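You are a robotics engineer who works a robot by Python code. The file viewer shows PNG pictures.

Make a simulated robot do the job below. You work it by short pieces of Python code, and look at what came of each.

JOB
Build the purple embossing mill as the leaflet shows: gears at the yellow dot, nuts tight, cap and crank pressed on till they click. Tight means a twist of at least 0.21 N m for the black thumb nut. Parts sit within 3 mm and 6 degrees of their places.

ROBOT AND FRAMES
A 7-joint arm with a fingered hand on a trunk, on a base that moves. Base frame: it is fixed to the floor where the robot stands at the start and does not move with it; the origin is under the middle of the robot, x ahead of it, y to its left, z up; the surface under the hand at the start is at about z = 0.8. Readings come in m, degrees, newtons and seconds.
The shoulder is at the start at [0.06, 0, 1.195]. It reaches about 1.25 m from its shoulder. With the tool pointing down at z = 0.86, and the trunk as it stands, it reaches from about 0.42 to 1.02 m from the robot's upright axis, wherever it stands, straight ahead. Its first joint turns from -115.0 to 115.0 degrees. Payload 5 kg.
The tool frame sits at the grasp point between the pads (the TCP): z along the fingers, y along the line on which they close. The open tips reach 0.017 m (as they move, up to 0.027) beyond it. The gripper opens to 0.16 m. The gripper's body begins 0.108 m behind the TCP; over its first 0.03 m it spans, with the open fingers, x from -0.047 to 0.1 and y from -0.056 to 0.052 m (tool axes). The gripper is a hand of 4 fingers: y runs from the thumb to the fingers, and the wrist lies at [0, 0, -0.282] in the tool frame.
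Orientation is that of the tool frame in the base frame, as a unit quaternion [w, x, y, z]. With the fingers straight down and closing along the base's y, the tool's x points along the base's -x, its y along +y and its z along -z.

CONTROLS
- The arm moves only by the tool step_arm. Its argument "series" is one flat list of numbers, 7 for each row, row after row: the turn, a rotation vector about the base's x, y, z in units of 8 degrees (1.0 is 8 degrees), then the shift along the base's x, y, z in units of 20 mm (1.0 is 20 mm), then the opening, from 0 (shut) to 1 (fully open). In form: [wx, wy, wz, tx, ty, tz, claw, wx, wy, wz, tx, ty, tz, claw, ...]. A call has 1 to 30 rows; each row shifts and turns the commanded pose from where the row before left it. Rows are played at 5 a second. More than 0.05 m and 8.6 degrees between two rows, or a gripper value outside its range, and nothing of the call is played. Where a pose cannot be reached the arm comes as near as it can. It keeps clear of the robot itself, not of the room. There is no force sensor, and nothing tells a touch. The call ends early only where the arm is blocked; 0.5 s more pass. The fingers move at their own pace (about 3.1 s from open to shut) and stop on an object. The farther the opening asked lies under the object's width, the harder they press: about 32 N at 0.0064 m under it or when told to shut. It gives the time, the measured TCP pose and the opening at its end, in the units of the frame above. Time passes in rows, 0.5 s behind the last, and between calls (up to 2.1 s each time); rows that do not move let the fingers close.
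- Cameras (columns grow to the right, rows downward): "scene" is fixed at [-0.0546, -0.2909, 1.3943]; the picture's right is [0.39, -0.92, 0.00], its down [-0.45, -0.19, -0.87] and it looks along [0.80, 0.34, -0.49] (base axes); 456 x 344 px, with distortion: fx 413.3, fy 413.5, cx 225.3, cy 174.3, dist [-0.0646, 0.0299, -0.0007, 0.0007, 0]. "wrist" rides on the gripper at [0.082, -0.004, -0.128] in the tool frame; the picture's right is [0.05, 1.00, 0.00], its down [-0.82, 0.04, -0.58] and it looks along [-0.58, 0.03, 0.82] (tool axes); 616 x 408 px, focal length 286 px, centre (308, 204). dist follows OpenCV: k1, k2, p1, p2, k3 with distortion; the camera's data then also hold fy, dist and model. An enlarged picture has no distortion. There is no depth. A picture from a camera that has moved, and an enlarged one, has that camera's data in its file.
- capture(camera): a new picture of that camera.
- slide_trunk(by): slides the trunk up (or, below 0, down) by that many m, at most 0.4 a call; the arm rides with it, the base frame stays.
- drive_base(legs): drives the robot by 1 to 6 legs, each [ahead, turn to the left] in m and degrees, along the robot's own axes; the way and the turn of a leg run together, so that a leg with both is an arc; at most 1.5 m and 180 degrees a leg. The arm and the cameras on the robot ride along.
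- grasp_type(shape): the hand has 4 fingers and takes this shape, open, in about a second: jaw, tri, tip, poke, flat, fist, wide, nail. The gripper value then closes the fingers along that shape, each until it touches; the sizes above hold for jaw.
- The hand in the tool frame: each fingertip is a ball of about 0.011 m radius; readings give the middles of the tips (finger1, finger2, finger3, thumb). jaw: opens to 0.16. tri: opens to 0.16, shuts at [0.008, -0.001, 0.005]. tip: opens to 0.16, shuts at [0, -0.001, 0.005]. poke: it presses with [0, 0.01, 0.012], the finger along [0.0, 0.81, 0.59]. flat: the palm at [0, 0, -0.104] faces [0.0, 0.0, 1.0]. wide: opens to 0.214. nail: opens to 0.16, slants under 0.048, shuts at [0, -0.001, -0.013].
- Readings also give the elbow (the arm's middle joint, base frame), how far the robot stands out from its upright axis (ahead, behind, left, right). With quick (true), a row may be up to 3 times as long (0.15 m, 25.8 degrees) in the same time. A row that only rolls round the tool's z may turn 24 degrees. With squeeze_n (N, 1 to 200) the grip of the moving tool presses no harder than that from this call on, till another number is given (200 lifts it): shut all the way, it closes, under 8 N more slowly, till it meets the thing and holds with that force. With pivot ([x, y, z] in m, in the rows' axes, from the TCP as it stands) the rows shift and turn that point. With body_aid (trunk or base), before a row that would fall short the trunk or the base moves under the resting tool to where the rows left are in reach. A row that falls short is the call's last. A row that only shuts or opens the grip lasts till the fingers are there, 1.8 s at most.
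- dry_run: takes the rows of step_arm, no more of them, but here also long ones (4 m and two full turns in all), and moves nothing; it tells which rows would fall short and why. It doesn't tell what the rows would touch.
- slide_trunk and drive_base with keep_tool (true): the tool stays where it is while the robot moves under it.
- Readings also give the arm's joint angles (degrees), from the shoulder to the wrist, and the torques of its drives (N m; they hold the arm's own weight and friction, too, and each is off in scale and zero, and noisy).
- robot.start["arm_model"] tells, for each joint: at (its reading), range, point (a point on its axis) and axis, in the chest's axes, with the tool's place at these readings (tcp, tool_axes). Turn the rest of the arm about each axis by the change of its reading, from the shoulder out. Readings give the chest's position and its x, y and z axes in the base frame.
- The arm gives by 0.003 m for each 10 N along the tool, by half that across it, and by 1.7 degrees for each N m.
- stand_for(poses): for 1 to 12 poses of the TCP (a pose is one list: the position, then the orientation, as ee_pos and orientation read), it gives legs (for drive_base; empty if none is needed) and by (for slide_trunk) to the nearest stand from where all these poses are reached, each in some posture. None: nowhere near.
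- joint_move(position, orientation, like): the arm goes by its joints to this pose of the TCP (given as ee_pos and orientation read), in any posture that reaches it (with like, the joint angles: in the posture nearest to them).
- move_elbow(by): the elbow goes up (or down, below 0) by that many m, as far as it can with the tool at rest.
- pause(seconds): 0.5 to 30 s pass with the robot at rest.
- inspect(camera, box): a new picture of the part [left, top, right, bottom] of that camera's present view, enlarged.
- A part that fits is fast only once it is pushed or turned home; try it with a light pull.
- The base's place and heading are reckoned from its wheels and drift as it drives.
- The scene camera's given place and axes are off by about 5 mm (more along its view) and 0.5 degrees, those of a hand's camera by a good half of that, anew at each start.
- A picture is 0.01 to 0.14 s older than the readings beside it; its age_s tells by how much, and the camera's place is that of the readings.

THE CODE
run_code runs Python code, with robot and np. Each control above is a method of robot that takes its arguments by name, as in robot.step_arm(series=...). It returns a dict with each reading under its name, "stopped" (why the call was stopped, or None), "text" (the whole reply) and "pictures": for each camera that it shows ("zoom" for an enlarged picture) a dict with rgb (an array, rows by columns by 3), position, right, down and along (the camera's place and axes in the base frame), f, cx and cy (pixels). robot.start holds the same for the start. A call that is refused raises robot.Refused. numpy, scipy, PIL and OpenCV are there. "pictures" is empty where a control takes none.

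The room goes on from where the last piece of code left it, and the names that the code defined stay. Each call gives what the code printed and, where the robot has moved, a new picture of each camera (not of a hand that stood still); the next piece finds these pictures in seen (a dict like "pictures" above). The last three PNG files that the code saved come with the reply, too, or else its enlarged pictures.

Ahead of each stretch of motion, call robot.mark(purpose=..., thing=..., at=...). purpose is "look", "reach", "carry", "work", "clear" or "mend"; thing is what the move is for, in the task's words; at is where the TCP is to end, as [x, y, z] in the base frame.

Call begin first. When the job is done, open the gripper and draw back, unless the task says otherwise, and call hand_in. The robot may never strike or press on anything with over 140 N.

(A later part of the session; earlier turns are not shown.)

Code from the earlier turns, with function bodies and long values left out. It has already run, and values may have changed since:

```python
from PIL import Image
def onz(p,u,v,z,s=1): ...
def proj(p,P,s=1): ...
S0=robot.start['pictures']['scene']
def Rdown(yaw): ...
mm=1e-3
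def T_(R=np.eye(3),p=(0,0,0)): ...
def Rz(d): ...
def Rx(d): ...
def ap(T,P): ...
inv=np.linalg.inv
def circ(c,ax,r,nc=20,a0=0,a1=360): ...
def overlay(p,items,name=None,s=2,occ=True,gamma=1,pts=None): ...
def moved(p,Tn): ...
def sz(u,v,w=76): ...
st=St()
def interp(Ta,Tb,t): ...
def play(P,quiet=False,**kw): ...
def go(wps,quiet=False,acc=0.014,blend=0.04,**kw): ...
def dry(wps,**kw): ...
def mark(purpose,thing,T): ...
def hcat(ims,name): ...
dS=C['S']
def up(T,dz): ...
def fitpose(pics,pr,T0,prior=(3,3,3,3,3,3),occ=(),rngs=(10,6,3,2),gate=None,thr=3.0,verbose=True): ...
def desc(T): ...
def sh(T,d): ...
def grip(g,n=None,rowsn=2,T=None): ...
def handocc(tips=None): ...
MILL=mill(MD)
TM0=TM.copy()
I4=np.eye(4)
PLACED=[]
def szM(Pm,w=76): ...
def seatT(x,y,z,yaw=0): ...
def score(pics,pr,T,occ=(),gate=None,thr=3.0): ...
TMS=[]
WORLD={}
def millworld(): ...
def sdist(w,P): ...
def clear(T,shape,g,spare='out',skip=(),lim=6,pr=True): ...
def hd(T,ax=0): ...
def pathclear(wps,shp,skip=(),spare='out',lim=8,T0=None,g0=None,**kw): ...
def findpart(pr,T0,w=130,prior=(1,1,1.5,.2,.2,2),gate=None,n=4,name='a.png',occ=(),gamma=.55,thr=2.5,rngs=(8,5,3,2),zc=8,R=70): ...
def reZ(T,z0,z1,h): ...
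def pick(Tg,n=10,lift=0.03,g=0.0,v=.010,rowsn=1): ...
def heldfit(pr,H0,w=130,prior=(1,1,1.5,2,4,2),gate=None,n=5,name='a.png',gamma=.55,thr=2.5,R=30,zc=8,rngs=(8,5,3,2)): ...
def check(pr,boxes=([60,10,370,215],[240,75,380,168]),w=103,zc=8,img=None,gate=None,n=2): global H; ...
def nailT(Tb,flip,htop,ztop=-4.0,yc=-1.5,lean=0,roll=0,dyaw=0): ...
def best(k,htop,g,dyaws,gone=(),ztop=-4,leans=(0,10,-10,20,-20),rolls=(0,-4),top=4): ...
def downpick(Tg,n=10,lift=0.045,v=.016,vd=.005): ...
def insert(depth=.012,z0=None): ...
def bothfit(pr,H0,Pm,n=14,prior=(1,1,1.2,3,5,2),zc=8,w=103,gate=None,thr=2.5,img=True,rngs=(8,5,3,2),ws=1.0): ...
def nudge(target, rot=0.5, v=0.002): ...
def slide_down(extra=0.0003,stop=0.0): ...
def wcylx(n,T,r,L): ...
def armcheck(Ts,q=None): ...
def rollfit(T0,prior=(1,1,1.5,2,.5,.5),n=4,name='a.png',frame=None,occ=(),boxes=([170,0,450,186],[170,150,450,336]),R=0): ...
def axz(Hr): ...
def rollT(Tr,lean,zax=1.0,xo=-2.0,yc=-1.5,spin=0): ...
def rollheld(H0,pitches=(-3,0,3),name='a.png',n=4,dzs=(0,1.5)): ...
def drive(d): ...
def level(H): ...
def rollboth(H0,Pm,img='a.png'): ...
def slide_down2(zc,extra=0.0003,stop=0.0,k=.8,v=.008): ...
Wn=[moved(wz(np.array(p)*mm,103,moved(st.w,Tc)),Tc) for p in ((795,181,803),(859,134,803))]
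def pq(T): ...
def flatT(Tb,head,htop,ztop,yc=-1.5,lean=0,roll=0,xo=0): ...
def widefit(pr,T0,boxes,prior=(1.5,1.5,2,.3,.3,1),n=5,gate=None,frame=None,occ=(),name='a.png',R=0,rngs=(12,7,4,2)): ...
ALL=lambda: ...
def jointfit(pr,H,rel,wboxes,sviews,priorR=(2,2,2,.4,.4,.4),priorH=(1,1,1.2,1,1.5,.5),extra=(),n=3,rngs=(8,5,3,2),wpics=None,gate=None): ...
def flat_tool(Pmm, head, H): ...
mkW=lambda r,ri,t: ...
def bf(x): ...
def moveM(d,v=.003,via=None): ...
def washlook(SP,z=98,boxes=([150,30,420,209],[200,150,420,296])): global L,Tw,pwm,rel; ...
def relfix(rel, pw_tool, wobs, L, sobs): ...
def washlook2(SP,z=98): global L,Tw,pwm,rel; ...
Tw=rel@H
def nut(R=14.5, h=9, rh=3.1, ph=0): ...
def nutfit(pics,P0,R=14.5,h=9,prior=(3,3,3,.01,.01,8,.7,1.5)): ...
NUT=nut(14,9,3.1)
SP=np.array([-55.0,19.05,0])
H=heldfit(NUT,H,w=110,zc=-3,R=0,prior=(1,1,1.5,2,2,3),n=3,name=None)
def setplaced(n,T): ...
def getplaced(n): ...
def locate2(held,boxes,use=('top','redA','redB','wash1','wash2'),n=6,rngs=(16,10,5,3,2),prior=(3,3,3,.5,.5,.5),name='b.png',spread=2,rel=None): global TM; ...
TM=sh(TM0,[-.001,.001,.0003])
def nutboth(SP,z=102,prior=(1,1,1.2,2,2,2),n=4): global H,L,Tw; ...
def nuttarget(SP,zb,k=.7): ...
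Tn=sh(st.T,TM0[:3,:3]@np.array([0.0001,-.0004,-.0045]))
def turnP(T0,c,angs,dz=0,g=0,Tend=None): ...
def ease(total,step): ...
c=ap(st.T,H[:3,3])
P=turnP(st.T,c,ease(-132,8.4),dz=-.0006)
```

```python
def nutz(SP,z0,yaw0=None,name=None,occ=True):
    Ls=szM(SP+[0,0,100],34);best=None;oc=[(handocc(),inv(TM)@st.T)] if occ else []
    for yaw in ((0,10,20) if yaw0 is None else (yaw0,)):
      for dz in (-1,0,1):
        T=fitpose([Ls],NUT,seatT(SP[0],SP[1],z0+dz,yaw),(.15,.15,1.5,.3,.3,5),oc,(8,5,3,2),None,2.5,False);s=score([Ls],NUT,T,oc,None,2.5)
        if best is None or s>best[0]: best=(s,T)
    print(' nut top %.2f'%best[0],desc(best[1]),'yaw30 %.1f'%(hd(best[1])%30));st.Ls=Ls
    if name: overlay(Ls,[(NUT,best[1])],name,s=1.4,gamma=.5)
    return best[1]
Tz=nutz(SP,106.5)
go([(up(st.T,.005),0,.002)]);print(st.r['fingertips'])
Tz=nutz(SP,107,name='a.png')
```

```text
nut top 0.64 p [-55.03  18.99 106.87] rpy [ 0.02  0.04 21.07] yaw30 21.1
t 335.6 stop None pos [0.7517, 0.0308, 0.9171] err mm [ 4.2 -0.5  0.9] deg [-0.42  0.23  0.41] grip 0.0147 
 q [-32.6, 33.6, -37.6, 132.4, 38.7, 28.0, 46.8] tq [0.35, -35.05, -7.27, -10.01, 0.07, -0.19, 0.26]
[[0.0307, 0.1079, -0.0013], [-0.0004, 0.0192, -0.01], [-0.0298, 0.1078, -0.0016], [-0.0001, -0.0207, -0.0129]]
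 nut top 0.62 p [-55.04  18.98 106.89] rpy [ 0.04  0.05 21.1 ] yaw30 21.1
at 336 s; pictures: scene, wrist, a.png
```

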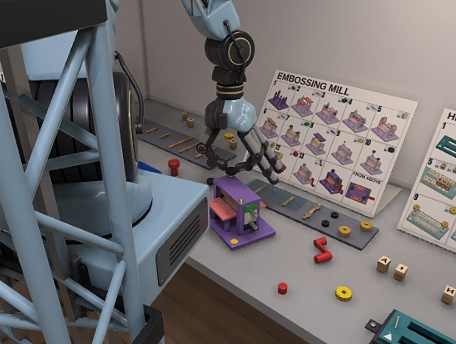

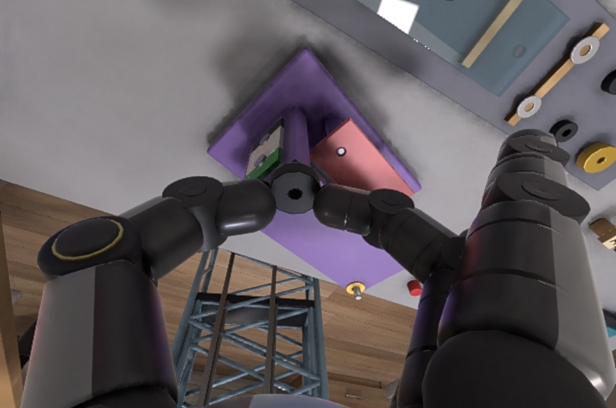

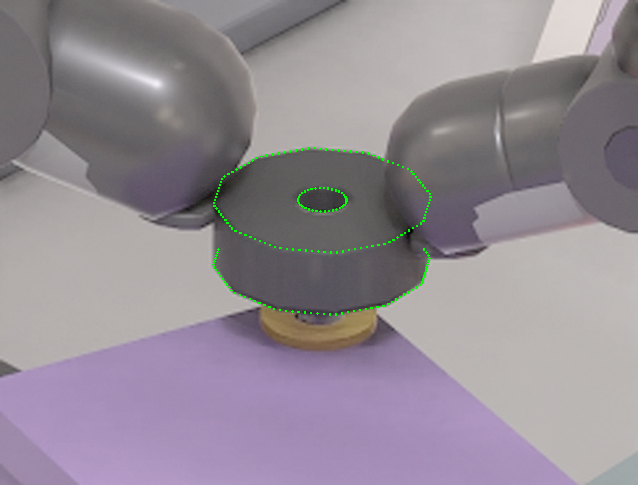

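```python
OFF=np.array([2.2,0.1,0.3])*mm
def nutT(SP,ztop_mill,head,ztool=-2.6,yc=-.8):
    R=Rdown(head);return T_(R,ap(TM0,(SP+[0,0,ztop_mill])*mm)-OFF-R@(np.array([0,yc,ztool])*mm))
def rollP(SP,z0,z1,h0,h1,g,step=20,yc=-.8,ztool=-2.6):
    a=ease(h1-h0,step);return [(nutT(SP,z0+(z1-z0)*x/a[-1],h0+x,ztool,yc),g) for x in a]
z=106.85;h0=hd(st.T,1);print(h0)
Tq=nutT(SP,z,h0);print(desc(st.T),desc(Tq))
for h in (163.5,170,176,-88,-92): print(h,clear(nutT(SP,z-3,h),'nail',17,'both',skip=('stud-1',),lim=8,pr=False))
mark('work','black thumb nut',nutT(SP,z-1,-88))
P=[(st.T,.026),(Tq,.026)]+rollP(SP,z,z,h0,165,.026)
try: play(P)
except robot.Refused as e: print('refused',e)
```

```text
-83.94217783559307
p [747.47  31.32 916.16] rpy [178.25   2.6    5.98] p [748.84  30.54 914.13] rpy [180.     0.     6.06]
163.5 []
170 []
176 []
-88 []
-92 []
t 340.1 stop None pos [0.7509, 0.0313, 0.9198] err mm [ 2.9 -0.2  5.7] deg [0.64 0.49 0.62] grip 0.0259 
 q [26.9, 30.0, 28.5, 133.6, -34.4, 23.8, -135.7] tq [1.12, -31.79, 2.01, -5.97, 0.14, -0.27, 0.18]
at 340 s; pictures: scene, wrist
```

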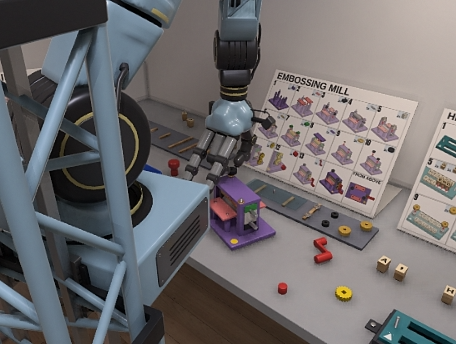

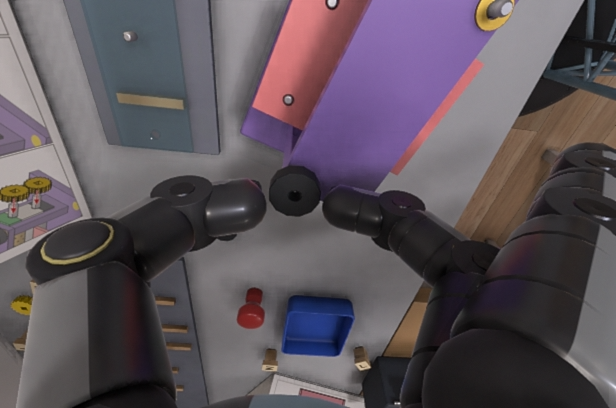

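```python
Hn=inv(st.T)@sh(TM0@seatT(SP[0],SP[1],z,21.1),-OFF);print(desc(Hn))
Hn=heldfit(NUT,Hn,w=110,zc=-3,R=25,prior=(1,1,1.5,.5,.5,3),n=4)
```

```text
p [ 0.  -0.8 -2.6] rpy [180.     0.     1.47]
 score 0.52 p [-1.81 -0.53  0.53] rpy [179.77  -0.56   2.08]
at 340 s; pictures: a.png
```

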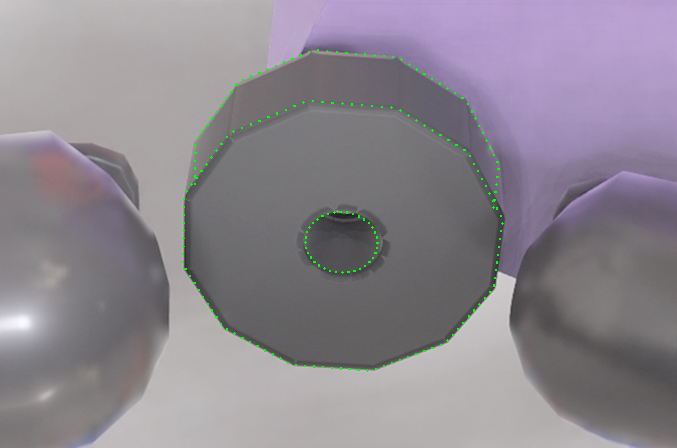

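```python
def stroke(SP,z0,z1,h0,h1,dz0=-2.8,dx0=-1.0,n=15,step=18):
    Tq=up(nutT(SP,z0,h0),dz0*mm)@T_(np.eye(3),[dx0*mm,0,0])
    a=ease(h1-h0,step);P=[(Tq,st.g),(Tq,st.g),(Tq,0),(Tq,0)]
    for x in a:
        w=max(0,1-abs(x)/90);T=up(nutT(SP,z0+(z1-z0)*x/a[-1],h0+x),(dz0*w-.5*(1-w))*mm);T[:3,3]+=w*dx0*mm*Tq[:3,0];P.append((T,0))
    return P
play(stroke(SP,z,z-1.0,165,-88),squeeze_n=15);print(st.r['fingertips'])
Tz=nutz(SP,105.5,name='b.png')
H=heldfit(NUT,T_(Rx(180),[0,-.0008,-.002]),w=110,zc=-3,R=20,prior=(1,1,1.5,.5,.5,8),n=6)
```

```text
t 345.2 stop None pos [0.7507, 0.0304, 0.9159] err mm [ 1.9 -0.1  3.3] deg [-0.58  0.33 -0.05] grip 0.0161 
 q [-30.1, 32.5, -35.8, 133.8, 44.2, 25.9, 45.0] tq [-0.91, -34.54, -5.42, -10.71, 0.65, -0.91, 0.2]
[[0.0299, 0.0947, 0.0043], [-0.0005, 0.0194, -0.0112], [-0.0298, 0.095, 0.0042], [0.0005, -0.0237, -0.0132]]
 nut top 0.63 p [-55.03  19.   106.15] rpy [-0.    0.06  8.67] yaw30 8.7
 score 0.61 p [ 1.13 -0.95 -2.92] rpy [179.96  -0.22   0.68]
at 345 s; pictures: scene, wrist, b.png, a.png
```

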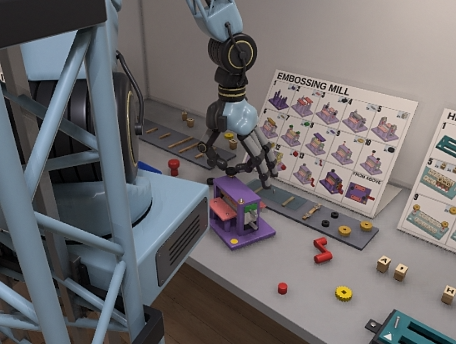

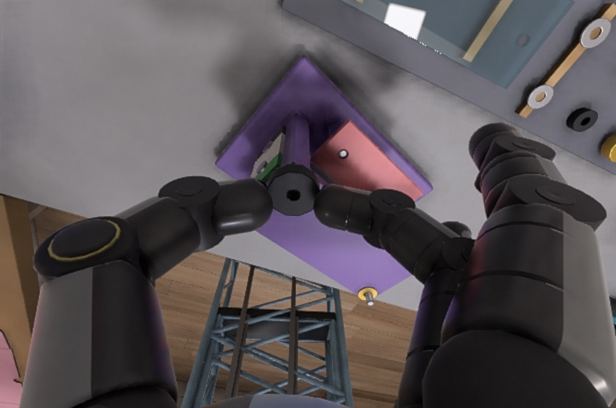

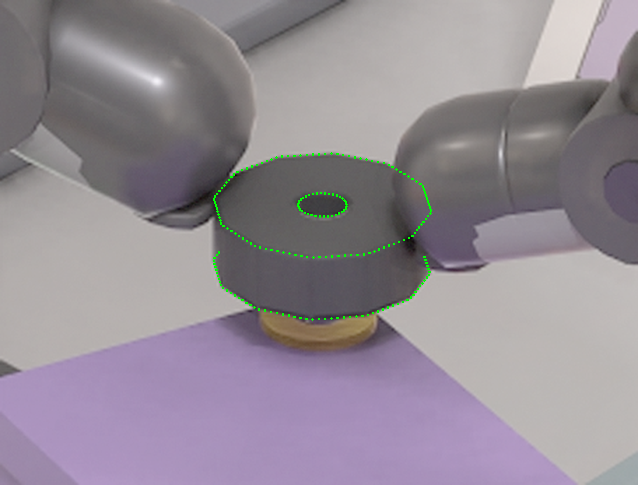

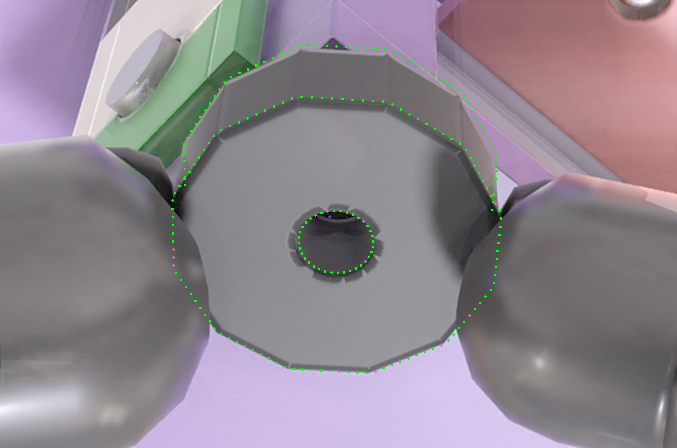

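```python
N1,T1n=nutfit([Wn[1]],onz(Wn[1],280,234,.809),R=14,h=9,prior=(3,3,3,.01,.01,8,.01,.01))
col=lambda r,h:[circ((0,0,-h),(0,0,1),r,24)]
ims=[]
for r_,h_ in ((10,12),(9,13)):
    im=overlay(Wn[1],[(N1,T1n),(col(r_,h_),T1n)],s=3,gamma=.4,occ=False);ims.append(im.crop((480,250,1230,950)))
im=Image.fromarray(np.clip(Wn[1]['rgb']*3.,0,255).astype(np.uint8)).resize((616*3,408*3),Image.LANCZOS).crop((480,250,1230,950))
hcat([im,ims[0]],'a.png')
Lf=sz(*proj(moved(S0,dS),np.array([.857,.132,.805]))[0],w=30)
Image.fromarray(np.clip(Lf['rgb']*3.,0,255).astype(np.uint8)).resize((912,688),Image.LANCZOS).save('b.png')
```

```text
0.73 p [855.61 131.18 810.27] rpy [-0.    0.    8.03] R,h 14.0 9.0 [0.36 0.19 0.31 0.01 0.01 0.96 0.01 0.01]
at 345 s; pictures: a.png, b.png
```

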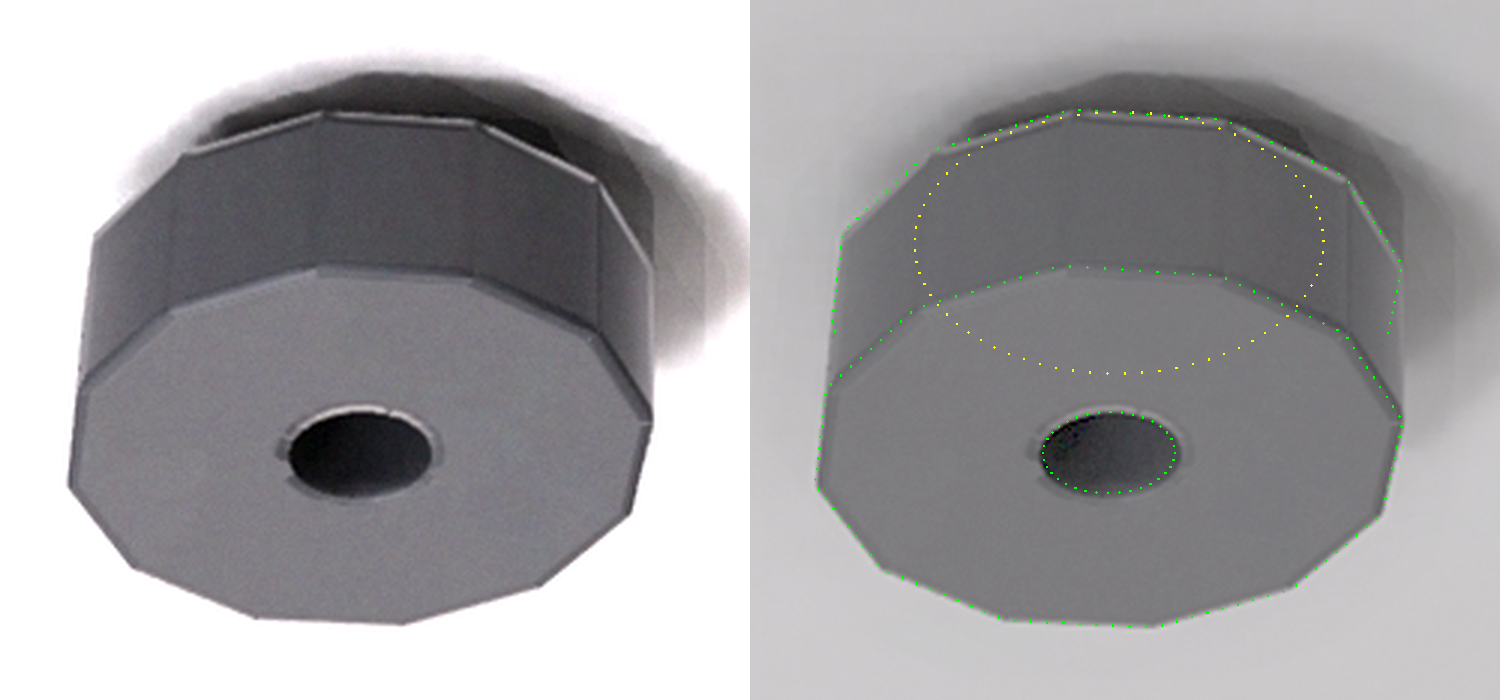

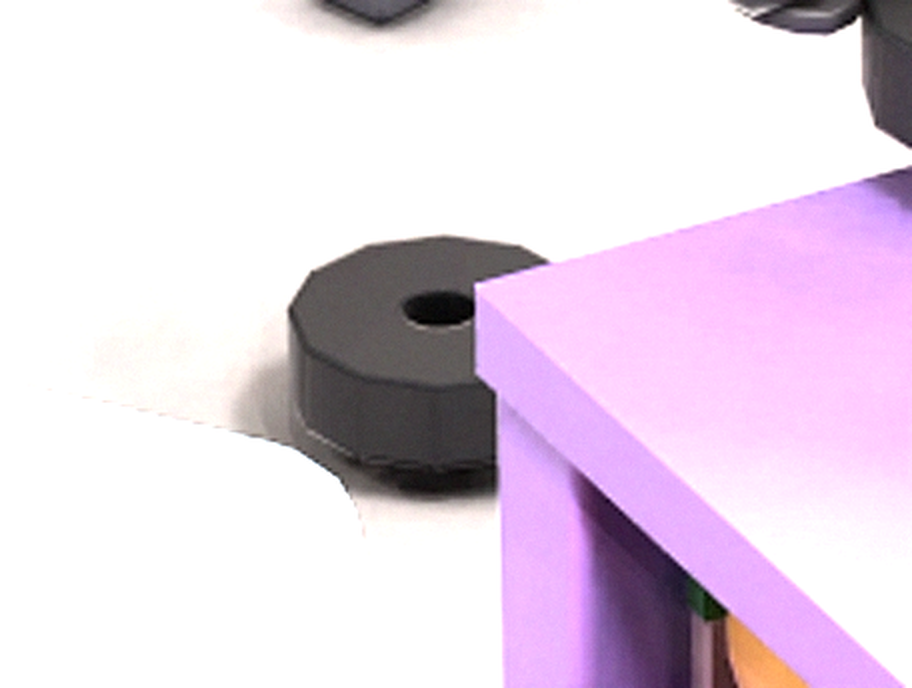

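```python
WORLD['washn']=('c',TM0@seatT(55.26,-19.24,88),np.array([.0075,.0012]))
for h in (170,176,178,180,182,186,-86,-88,-90,-92,-96,-100): print(h,clear(nutT(SP,101.5,h),'nail',17,'both',skip=('stud-1',),lim=14,pr=False))
```

```text
170 [(11.6, 'topin', 'finger')]
176 [(7.7, 'topin', 'spare')]
178 [(5.1, 'topin', 'spare')]
180 [(2.5, 'topin', 'spare')]
182 [(-0.1, 'topin', 'spare'), (12.4, 'washn', 'spare')]
186 [(-4.6, 'topin', 'spare'), (6.4, 'washn', 'spare'), (9.7, 'col1-1', 'spare'), (10.6, 'stud1', 'spare')]
-86 [(11.3, 'topin', 'thumb')]
-88 [(11.4, 'topin', 'thumb')]
-90 [(11.6, 'topin', 'thumb')]
-92 [(10.7, 'topin', 'spare')]
-96 [(4.3, 'topin', 'spare'), (10.2, 'col11', 'spare')]
-100 [(-1.8, 'topin', 'spare'), (5.7, 'col11', 'spare')]
at 345 s; pictures: none, as the robot has not moved
```

```python
def cycle(SP,z,hs,he,n=15,dz0=-2.8,dx0=-1.0,step=22,go_=True,dze=-.5):
    h0=st.h;a=ease(hs-h0,step);P=[(st.T,.025)];Tq=up(nutT(SP,z,hs),dz0*mm)@T_(np.eye(3),[dx0*mm,0,0]);d0=st.T[:3,3]-nutT(SP,z,h0)[:3,3];d1=Tq[:3,3]-nutT(SP,z,hs)[:3,3]
    for x in a:
        f=x/a[-1];P.append((sh(nutT(SP,z,h0+x),d0*(1-f)+d1*f),.025))
    play(P,quiet=True);st.h=hs
    P=[(Tq,0),(Tq,0)];a=ease(he-hs,step if abs(he-hs)>100 else 12)
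    for x in a:
        w=max(0,1-abs(x)/90);P.append((sh(up(nutT(SP,z+x/360,hs+x),dze*mm*(1-w)),d1*w),0))
    play(P,squeeze_n=n);st.h=he
def millcheck():
    Ls=szM((40,0,40),76);T=fitpose([Ls],MILL,I4,(2,2,.1,.05,.05,2),[(p,t) for n_,p,t in PLACED]+[(handocc(),inv(TM)@st.T)],(10,6,3,2),None,2.5,False);print(' mill',desc(T));return T
st.h=-88;z=106.15
for i in range(3):
    cycle(SP,z,176,-94);Tz=nutz(SP,z-.75,name='a.png');z=Tz[2,3]*1000
millcheck()
H=heldfit(NUT,T_(Rx(180),[0,-.0008,-.002]),w=110,zc=-3,R=20,prior=(1,1,1.5,.5,.5,8),n=6,name='b.png')
```

```text
t 353.5 stop None pos [0.7513, 0.0303, 0.915] err mm [ 2.6 -0.2  2.8] deg [-0.23  0.12 -0.13] grip 0.0159 
 q [-30.3, 32.7, -36.4, 133.8, 45.7, 26.3, 49.3] tq [-0.91, -32.38, -6.65, -9.17, 0.38, -0.11, 0.15]
 nut top 0.62 p [-55.04  18.99 105.38] rpy [ 0.02  0.08 10.02] yaw30 10.0
t 362.1 stop None pos [0.7514, 0.0304, 0.9137] err mm [ 2.7 -0.1  2.3] deg [-0.22  0.35  0.33] grip 0.0167 
 q [-30.3, 32.9, -36.3, 133.7, 45.5, 26.4, 49.2] tq [-0.02, -33.1, -6.2, -10.11, 0.44, -0.45, 0.27]
 nut top 0.64 p [-55.04  18.97 104.64] rpy [ 0.01  0.07 14.3 ] yaw30 14.3
t 370.4 stop None pos [0.7501, 0.0312, 0.9135] err mm [1.4 0.7 2.8] deg [-0.45  0.13 -0.36] grip 0.015 
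 q [-30.6, 32.9, -36.6, 134.0, 46.2, 26.1, 49.4] tq [0.09, -31.94, -5.19, -9.08, 0.54, -0.66, 0.21]
 nut top 0.57 p [-55.06  18.95 103.92] rpy [-0.05  0.08 -2.76] yaw30 27.2
 mill p [ 0.07 -0.21  0.  ] rpy [-0.01  0.    0.04]
 score 0.63 p [ 0.61 -0.7  -2.48] rpy [-179.85    1.46    6.7 ]
at 370 s; pictures: scene, wrist, a.png, b.png
```

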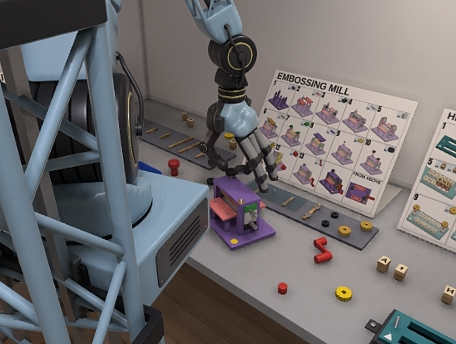

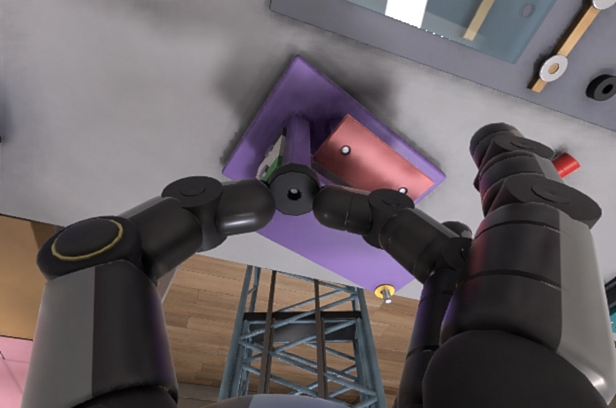

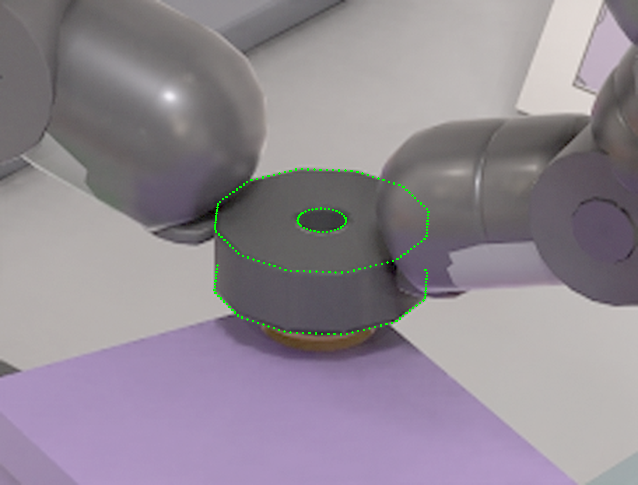

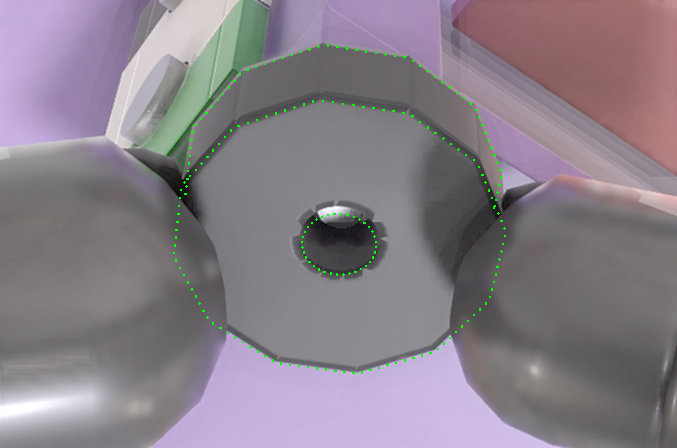

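```python
for i in range(3):
    z0=z;cycle(SP,z,176,-94,n=5,dze=-.8);Tz=nutz(SP,z-.6,name='a.png');z=Tz[2,3]*1000;print('sank',round(z0-z,2),st.r['fingertips'])
    Tm_=millcheck()
    if z0-z<.62 or abs(hd(Tm_))>.5: break
H=heldfit(NUT,T_(Rx(180),[0,-.0008,-.002]),w=110,zc=-3,R=20,prior=(1,1,1.5,.5,.5,10),n=8,name='b.png')
```

```text
t 378.8 stop None pos [0.753, 0.0318, 0.9124] err mm [4.3 1.3 2.8] deg [-0.33  0.36 -0.01] grip 0.0184 
 q [-30.7, 33.2, -36.8, 133.7, 46.6, 26.5, 48.6] tq [0.83, -29.96, -6.38, -8.1, 0.06, -0.37, 0.17]
 nut top 0.61 p [-55.03  19.   103.31] rpy [-0.04  0.05  4.57] yaw30 4.6
sank 0.61 [[0.0301, 0.0998, 0.0022], [0.0001, 0.0202, -0.0108], [-0.0304, 0.0997, 0.002], [-0.0003, -0.0212, -0.0138]]
 mill p [ 0.08 -0.22  0.  ] rpy [-0.01  0.    0.05]
 score 0.56 p [-0.44 -0.59 -2.58] rpy [179.89  -0.96  -1.77]
at 379 s; pictures: scene, wrist, a.png, b.png
```

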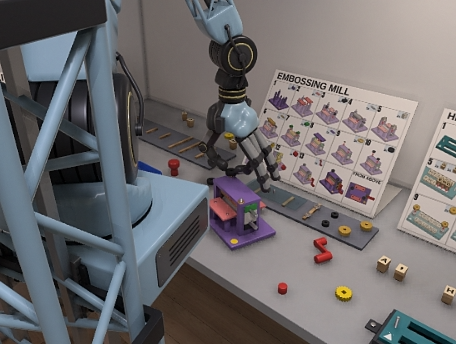

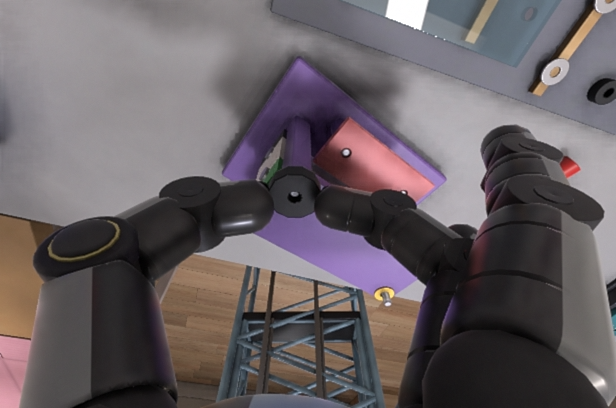

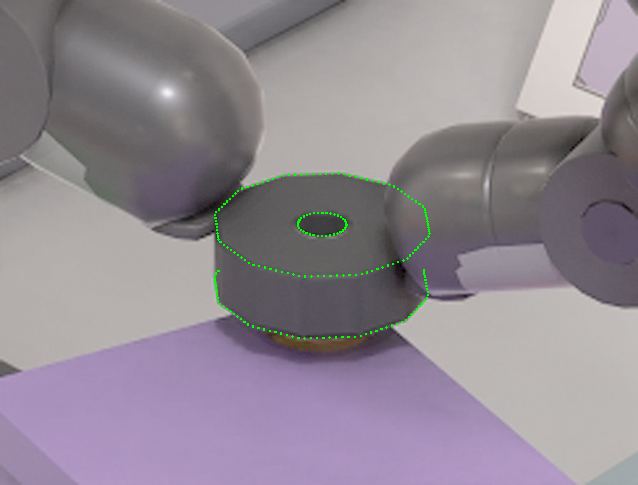

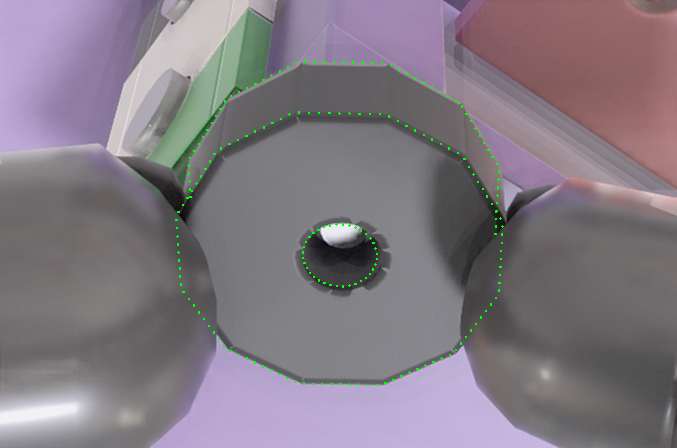

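```python
def cycle(SP,z,hs,he,n=15,dz0=-2.8,dx0=-1.0,step=22,dze=-.5,nw=2,gop=.025):
    h0=st.h;a=ease(hs-h0,step);P=[(st.T,gop)];Tq=up(nutT(SP,z,hs),dz0*mm)@T_(np.eye(3),[dx0*mm,0,0]);d0=st.T[:3,3]-nutT(SP,z,h0)[:3,3];d1=Tq[:3,3]-nutT(SP,z,hs)[:3,3]
    for x in a:
        f=x/a[-1];P.append((sh(nutT(SP,z,h0+x),d0*(1-f)+d1*f),gop))
    play(P,quiet=True);st.h=hs
    P=[(Tq,0)]*nw;a=ease(he-hs,step if abs(he-hs)>100 else 12)
    for x in a:
        w=max(0,1-abs(x)/90);P.append((sh(up(nutT(SP,z+x/360,hs+x),dze*mm*(1-w)),d1*w),0))
    play(P,squeeze_n=n);st.h=he
for i in range(2):
    z0=z;y0=hd(Tz);cycle(SP,z,176,-94,n=5,dze=-.8,nw=4);Tz=nutz(SP,z-.6,name='a.png');z=Tz[2,3]*1000;print('sank',round(z0-z,2),'yaw lag mod 30',round((hd(Tz)-y0+15)%30-15,1),st.r['fingertips'])
    Tm_=millcheck()
    if z0-z<.66 or abs(hd(Tm_))>.5: break
H=heldfit(NUT,T_(Rx(180),[0,-.0008,-.002]),w=110,zc=-3,R=20,prior=(1,1,1.5,.5,.5,10),n=8,name='b.png')
```

```text
t 387.3 stop None pos [0.7517, 0.0309, 0.912] err mm [3.  0.4 3. ] deg [-0.44  0.59 -0.24] grip 0.0194 
 q [-30.5, 33.4, -36.5, 133.5, 46.0, 26.4, 49.5] tq [-0.04, -31.19, -4.55, -5.89, 0.43, 0.35, 0.25]
 nut top 0.57 p [-55.05  18.96 103.27] rpy [-0.03  0.09 22.33] yaw30 22.3
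sank 0.05 yaw lag mod 30 -12.2 [[0.0302, 0.1011, 0.0018], [0.0009, 0.0201, -0.0115], [-0.0296, 0.1005, 0.0023], [-0.0004, -0.0234, -0.0144]]
 mill p [ 0.1  -0.21 -0.  ] rpy [-0.01  0.    0.01]
 score 0.61 p [-0.32 -0.47 -3.78] rpy [-179.83   -0.68    9.18]
at 387 s; pictures: scene, wrist, a.png, b.png
```

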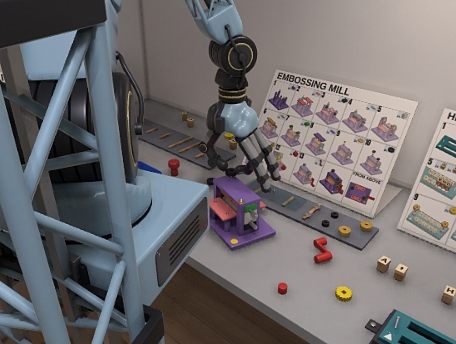

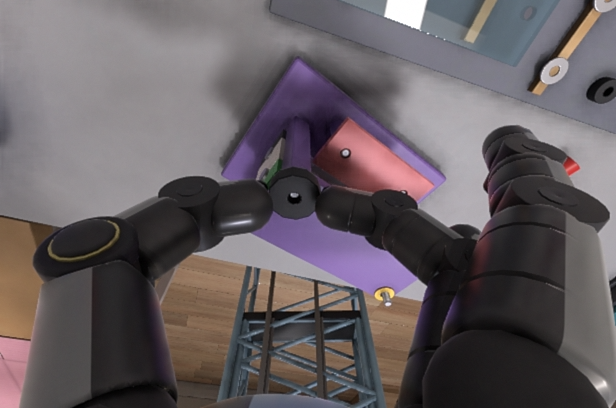

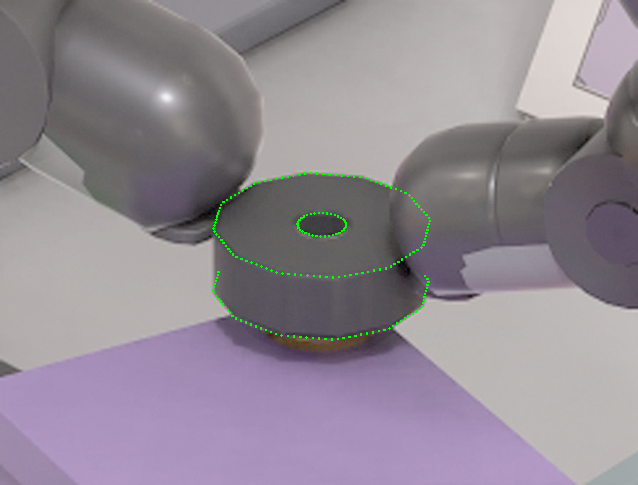

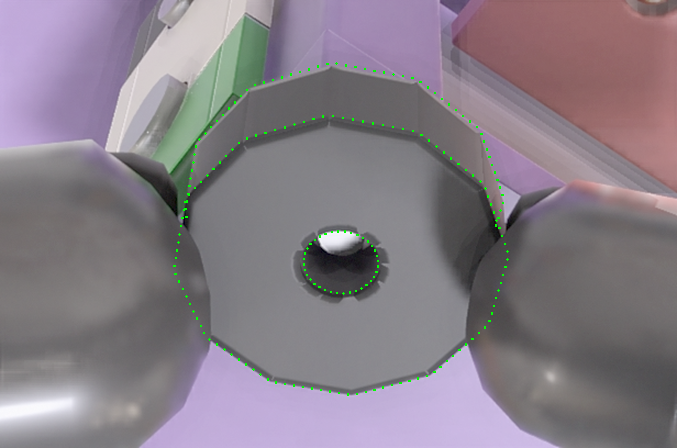

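```python
c_=robot.capture(camera='scene');print([k for k in c_.keys()])
y0=hd(Tz);hs=-45.3
cycle(SP,z,hs,hs-24,n=20,dz0=-1.2,dx0=0,dze=-.8,nw=3,step=20);print(st.r['fingertips'])
Tz=nutz(SP,z,name='a.png');print('turned',round((hd(Tz)-y0+25)%30-25,1));millcheck()
H=heldfit(NUT,T_(Rx(180),[0,-.0008,-.003]),w=110,zc=-3,R=20,prior=(1,1,1.5,.5,.5,10),n=8,name='b.png')
```

```text
['stopped', 'text', 'taken', 'pictures']
t 391.3 stop None pos [0.7527, 0.0314, 0.9118] err mm [3.7 0.8 2.4] deg [-0.58  0.01  0.62] grip 0.0181 
 q [-25.7, 31.3, -30.5, 133.9, 39.7, 23.4, 29.9] tq [0.3, -29.58, -4.1, -5.03, -0.03, 0.27, 0.39]
[[0.0303, 0.1139, -0.0057], [0.0003, 0.0205, -0.0123], [-0.0305, 0.1141, -0.0059], [-0.0003, -0.0228, -0.014]]
 nut top 0.58 p [-55.05  18.97 103.24] rpy [ 0.1   0.03 22.18] yaw30 22.2
turned -0.1
 mill p [ 0.11 -0.2  -0.  ] rpy [-0.01  0.   -0.02]
 score 0.62 p [-0.51 -0.15 -3.51] rpy [-179.73   -1.15    6.23]
at 391 s; pictures: scene, wrist, a.png, b.png
```

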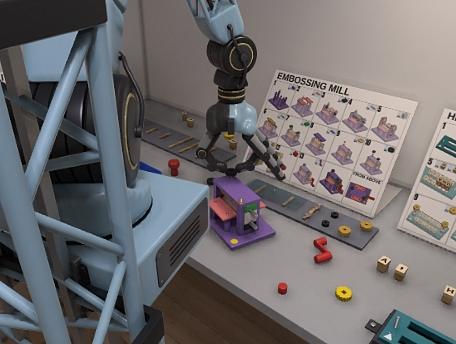

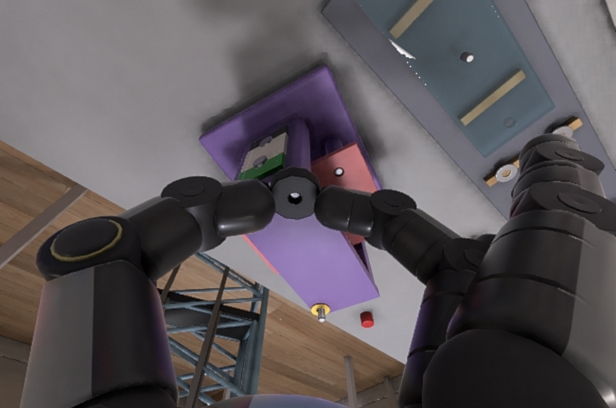

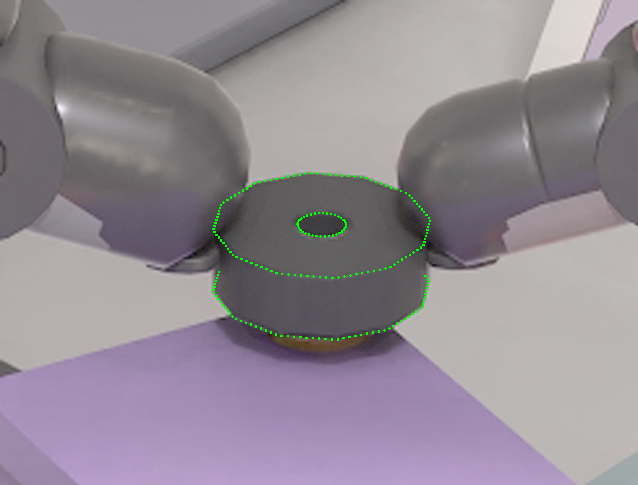

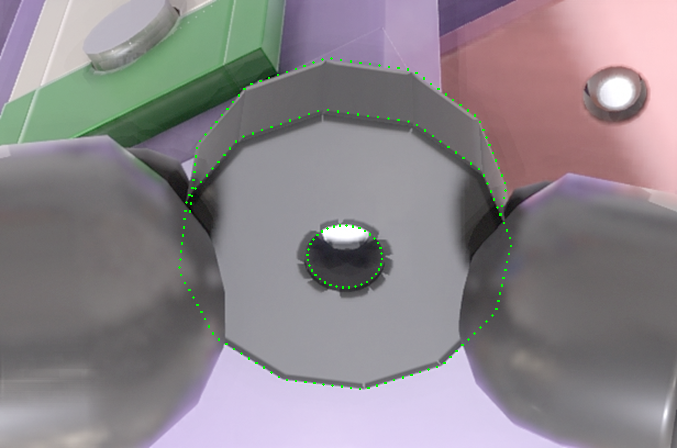

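```python
base=[r['joint torques'][6] for T,r in st.log if 160<r['t']<327];print('J7 at rest',np.mean(base).round(3),np.std(base).round(3),len(base))
print([(r['t'],r['joint torques'][6]) for T,r in st.log if r['t']>327])
def twist(da,n=None,rows_=2):
    h=st.h;d=st.T[:3,3]-nutT(SP,z,h)[:3,3]
    play([(sh(nutT(SP,z,h+da*(k+1)/rows_),d),0) for k in range(rows_)],quiet=True,**({} if n is None else dict(squeeze_n=n)));st.h=h+da
    print(st.r['t'],'h',round(st.h,1),'J7',st.r['joint torques'][6],'w',st.r['grip_width'],st.r['fingertips'])
y0=hd(Tz)
twist(-4,n=40,rows_=4);twist(-6);twist(-6)
Tz=nutz(SP,z,name='a.png');print('turned',round((hd(Tz)-y0+25)%30-25,1));millcheck()
H=heldfit(NUT,T_(Rx(180),[0,-.0008,-.003]),w=110,zc=-3,R=20,prior=(1,1,1.5,.5,.5,10),n=8,name='b.png')
```

```text
J7 at rest 0.16 0.073 76
[(327.5, 0.22), (328.3, 0.18), (331.0, 0.1), (334.7, 0.13), (335.6, 0.26), (340.1, 0.18), (345.2, 0.2), (349.3, 0.27), (353.5, 0.15), (357.8, 0.32), (362.1, 0.27), (366.3, 0.08), (370.4, 0.21), (374.7, 0.13), (378.8, 0.17), (382.9, 0.19), (387.3, 0.25), (389.2, 0.18), (391.3, 0.39)]
392.6 h -73.3 J7 0.27 w 0.017 [[0.0299, 0.1052, -0.0017], [0.0003, 0.0205, -0.0123], [-0.0305, 0.1056, -0.0009], [-0.0003, -0.0228, -0.014]]
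393.5 h -79.3 J7 0.38 w 0.0165 [[0.0302, 0.1003, 0.0031], [0.0003, 0.0205, -0.0123], [-0.0289, 0.1007, 0.0014], [-0.0003, -0.0228, -0.014]]
394.3 h -85.3 J7 0.38 w 0.0164 [[0.0301, 0.0949, 0.0039], [0.0003, 0.0205, -0.0123], [-0.0299, 0.0965, 0.0046], [-0.0001, -0.0214, -0.0141]]
 nut top 0.52 p [-55.02  19.01 103.22] rpy [0.   0.07 8.68] yaw30 8.7
turned -13.5
 mill p [ 0.1  -0.23 -0.  ] rpy [-0.01  0.    0.02]
 score 0.52 p [-0.89 -0.29 -2.72] rpy [179.72  -1.2    6.09]
at 394 s; pictures: scene, wrist, a.png, b.png
```

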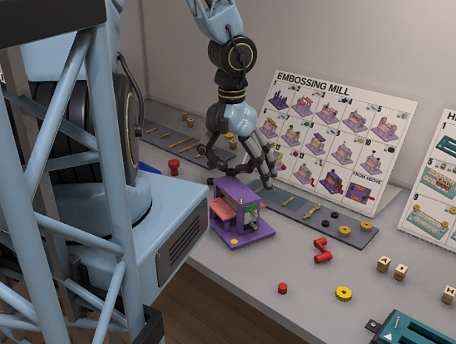

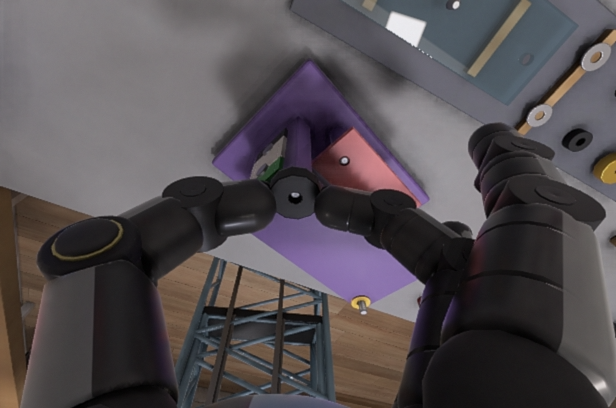

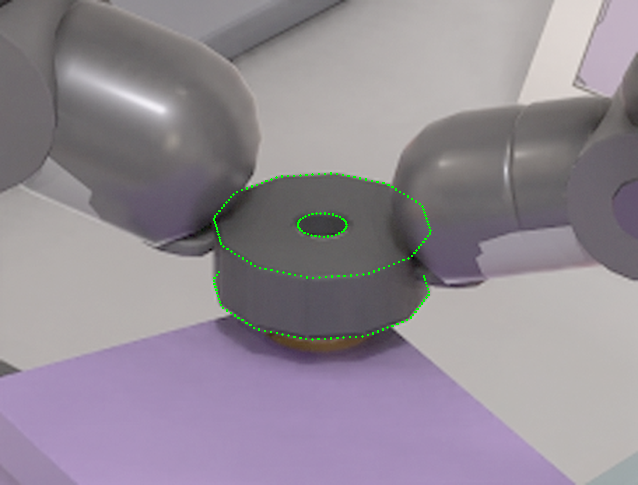

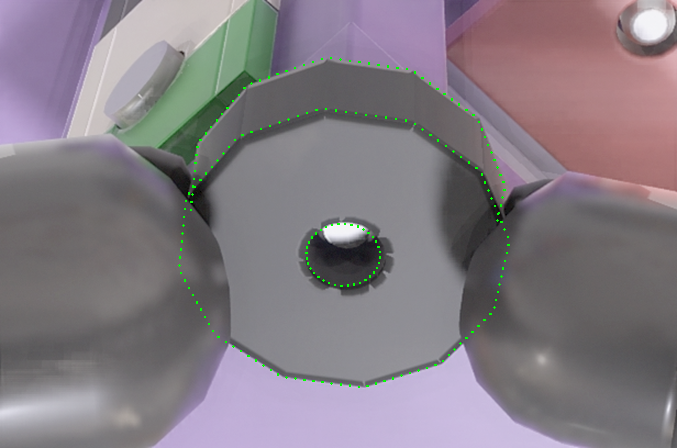

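```python
y0=hd(Tz);twist(-8.5)
Tz=nutz(SP,z);print('turned',round((hd(Tz)-y0+25)%30-25,1));y0=hd(Tz)
hs=hd(Tz)%30-127.6+90+6;print(hs)
cycle(SP,z,hs,hs-3,n=40,dz0=-1.0,dx0=0,dze=-.8,nw=8,step=20);st.h=hs-3
for k in range(3):
    twist(-10);Tz=nutz(SP,z,name='a.png');print('turned',round((hd(Tz)-y0+25)%30-25,1));y0=hd(Tz)
millcheck()
H=heldfit(NUT,T_(Rx(180),[0,-.0008,-.003]),w=110,zc=-3,R=20,prior=(1,1,1.5,.5,.5,10),n=8,name='b.png')
```

```text
394.9 h -93.8 J7 0.47 w 0.0155 [[0.0301, 0.0949, 0.0039], [0.0005, 0.0207, -0.0105], [-0.0299, 0.0965, 0.0046], [0.0001, -0.0212, -0.0134]]
 nut top 0.54 p [-55.05  18.97 103.22] rpy [-0.08  0.04 -1.08] yaw30 28.9
turned -9.8
-2.684127103143126
t 400.7 stop None pos [0.7527, 0.0331, 0.9113] err mm [3.2 1.8 1.8] deg [-0.5  -0.3   0.74] grip 0.0153 
 q [-11.5, 28.3, -14.1, 134.0, 19.1, 19.0, -14.8] tq [2.09, -30.74, -5.2, -6.28, -0.03, -0.19, 0.51]
401.6 h -15.7 J7 0.42 w 0.0149 [[0.0303, 0.1078, -0.0004], [0.0001, 0.0182, -0.0107], [-0.0299, 0.0953, 0.0033], [-0.0001, -0.0223, -0.0133]]
 nut top 0.55 p [-54.97  19.09 103.24] rpy [ 0.03  0.03 14.72] yaw30 14.7
turned -14.2
402.2 h -25.7 J7 0.58 w 0.0149 [[0.0303, 0.1078, -0.0004], [0.0001, 0.0182, -0.0107], [-0.0299, 0.0953, 0.0033], [-0.0001, -0.0223, -0.0133]]
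 nut top 0.50 p [-55.    19.05 103.08] rpy [-0.    0.05 10.86] yaw30 10.9
turned -3.9
403.1 h -35.7 J7 0.61 w 0.0149 [[0.0303, 0.1078, -0.0004], [0.0001, 0.0182, -0.0107], [-0.0299, 0.0953, 0.0033], [-0.0001, -0.0223, -0.0133]]
 nut top 0.53 p [-55.02  19.02 103.04] rpy [ 0.1   0.22 -2.03] yaw30 28.0
turned -12.9
 mill p [ 0.09 -0.27 -0.  ] rpy [-0.01  0.    0.08]
 score 0.63 p [-1.68 -1.   -2.38] rpy [179.94  -1.39   4.71]
at 403 s; pictures: scene, wrist, a.png, b.png
```

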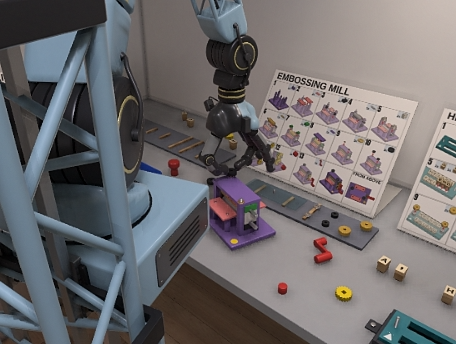

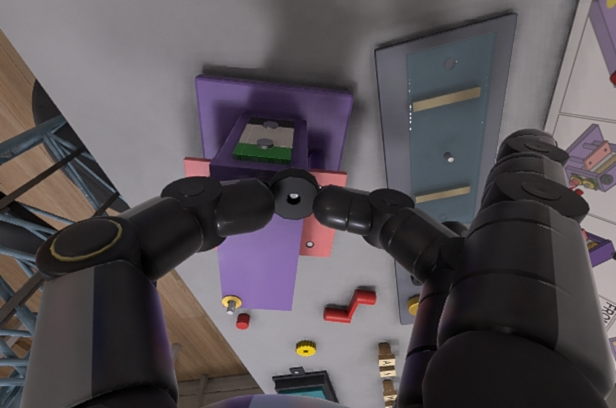

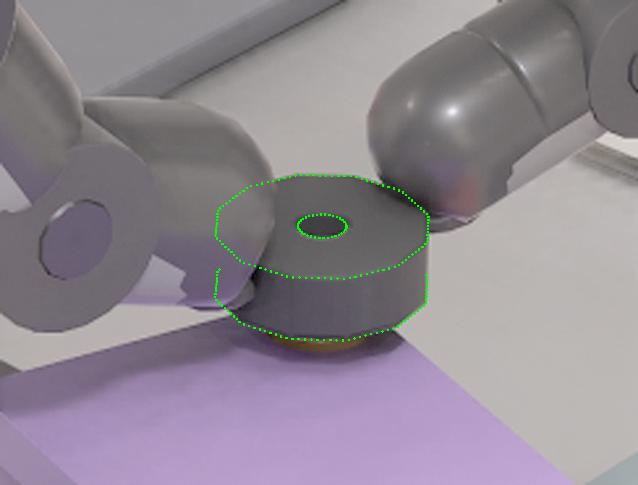

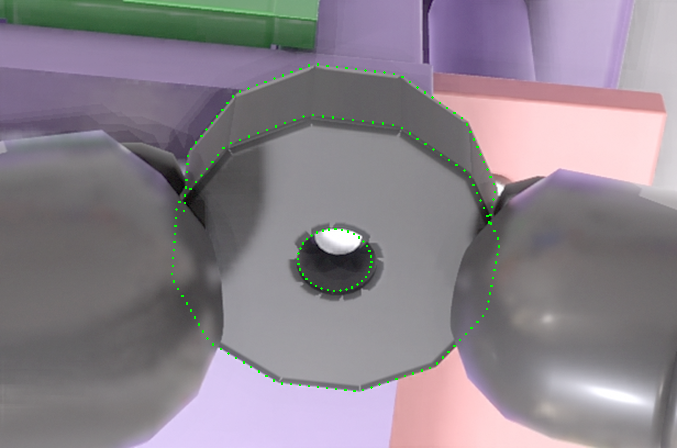

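```python
mark('clear','black thumb nut',up(st.T,.03))
grip(0.027,rowsn=1)
Tz=nutz(SP,z);PLACED.append(('nutF',NUT,Tz.copy()));HN=12.9
WORLD['nutF']=('c',TM0@seatT(SP[0],SP[1],94),np.array([.014,.0047]));print(sdist(WORLD['nutF'],np.array([ap(TM0,(SP+[0,0,110])*mm)])))
SPF=SP.copy();SP=np.array([55.25,-19.25,0])
for h in (10,6,2,0,-4,-8,-200,-220,-240,-260,-270): print(h,clear(nutT(SP,103,h),'nail',17,'both',skip=('stud1','washn'),lim=14,pr=False))
Tb=T_(Rz(8),[.8556,.1313,.808]);Tg=flatT(Tb,-22,0,-2.9,yc=-1,roll=-1,xo=.2)
wps=[(up(st.T,.02),.027,.02),(up(Tg,.11),.027,.046),(up(Tg,.013),.027,.025),(nutT(SP,125,-5),.02,.046)]+[(nutT(SP,104,h),.02,.046) for h in (-5,-60,-120,-180,-215,-235,-250)]
r=dry(wps)
```

```text
t 404.6 stop None pos [0.7516, 0.0323, 0.9113] err mm [2.2 1.4 1.8] deg [-0.46 -0.11  0.2 ] grip 0.0279 
 q [-17.5, 29.5, -21.2, 133.9, 28.7, 20.7, 6.7] tq [2.05, -31.62, -4.2, -7.71, 0.04, -0.36, 0.05]
 tips [0.0001, 0.0251, -0.011] [-0.0006, -0.0275, -0.0132]
 nut top 0.69 p [-55.    19.04 103.34] rpy [ 0.08  0.21 -0.88] yaw30 29.1
[0.0066]
10 [(-9.0, 'nutF', 'spare'), (-4.2, 'topin', 'spare'), (3.4, 'stud-1', 'spare'), (10.3, 'col-11', 'spare'), (12.1, 'yelin', 'spare')]
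6 [(-4.2, 'topin', 'spare'), (-1.4, 'nutF', 'spare'), (10.6, 'stud-1', 'spare'), (12.6, 'col-11', 'spare')]
2 [(-2.0, 'topin', 'spare'), (6.4, 'nutF', 'spare')]
0 [(0.1, 'topin', 'spare'), (9.5, 'nutF', 'spare')]
-4 [(4.9, 'topin', 'spare')]
-8 [(9.8, 'topin', 'spare')]
-200 [(12.1, 'topin', 'thumb')]
-220 [(12.1, 'topin', 'thumb')]
-240 [(12.1, 'topin', 'thumb')]
-260 [(13.2, 'topin', 'thumb')]
-270 [(13.8, 'topin', 'finger')]
47 rows: every row is in reach
fingertips at the last pose, as now bent (base frame): [[0.583, 0.073, 0.926], [0.645, -0.008, 0.924], [0.64, 0.093, 0.926], [0.663, -0.056, 0.926]]
at 405 s; pictures: scene, wrist, 1014_zoom.png
```

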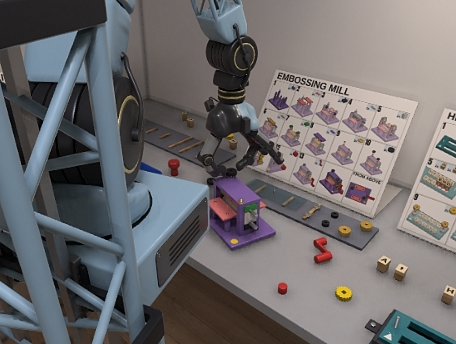

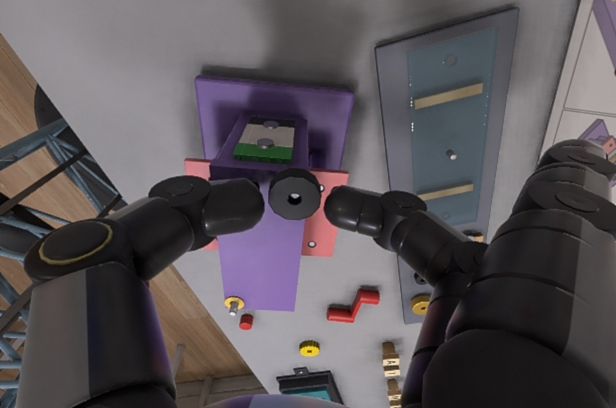

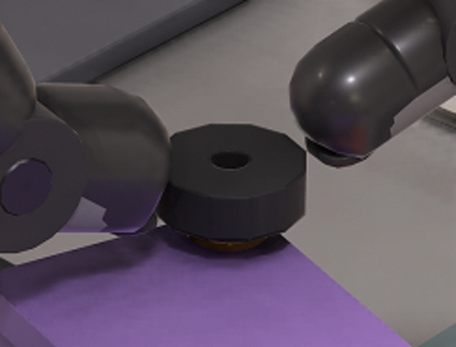

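```python
Th=up(Tg,.013);T1=up(st.T,.018);T2=up(interp(st.T,Tg,.75),0);T2[2,3]=.925
wps=[(T1,.027,.02),(T2,.027,.04),(up(Tg,.06),.027,.035),(Th,.027,.02)]
pathclear(wps,'nail',blend=.025,lim=10,skip=('nut1',))
mark('reach','black thumb nut',Tg)
go(wps,blend=.025,acc=.016)
Tb2=findpart(NUT,Tb,w=110,zc=-3,R=80,prior=(1,1,2,.1,.1,3));print(desc(inv(st.T)@Tb2))
```

```text
path clearance [(3.1, ('nutF', 'finger'))]
t 406.8 stop None pos [0.8601, 0.1324, 0.8191] err mm [3.6 1.7 1. ] deg [-0.61 -0.29  0.3 ] grip 0.0267 
 q [-21.8, 45.0, -14.5, 117.5, 28.1, 19.5, 6.1] tq [1.94, -41.86, -4.89, -7.98, 0.21, -0.51, 0.09]
 score 0.56 p [851.49 128.76 811.07] rpy [-0.05  0.04  7.22]
p [-3.7  -4.04  6.98] rpy [-179.56   -0.91   60.77]
at 407 s; pictures: scene, wrist, a.png
```

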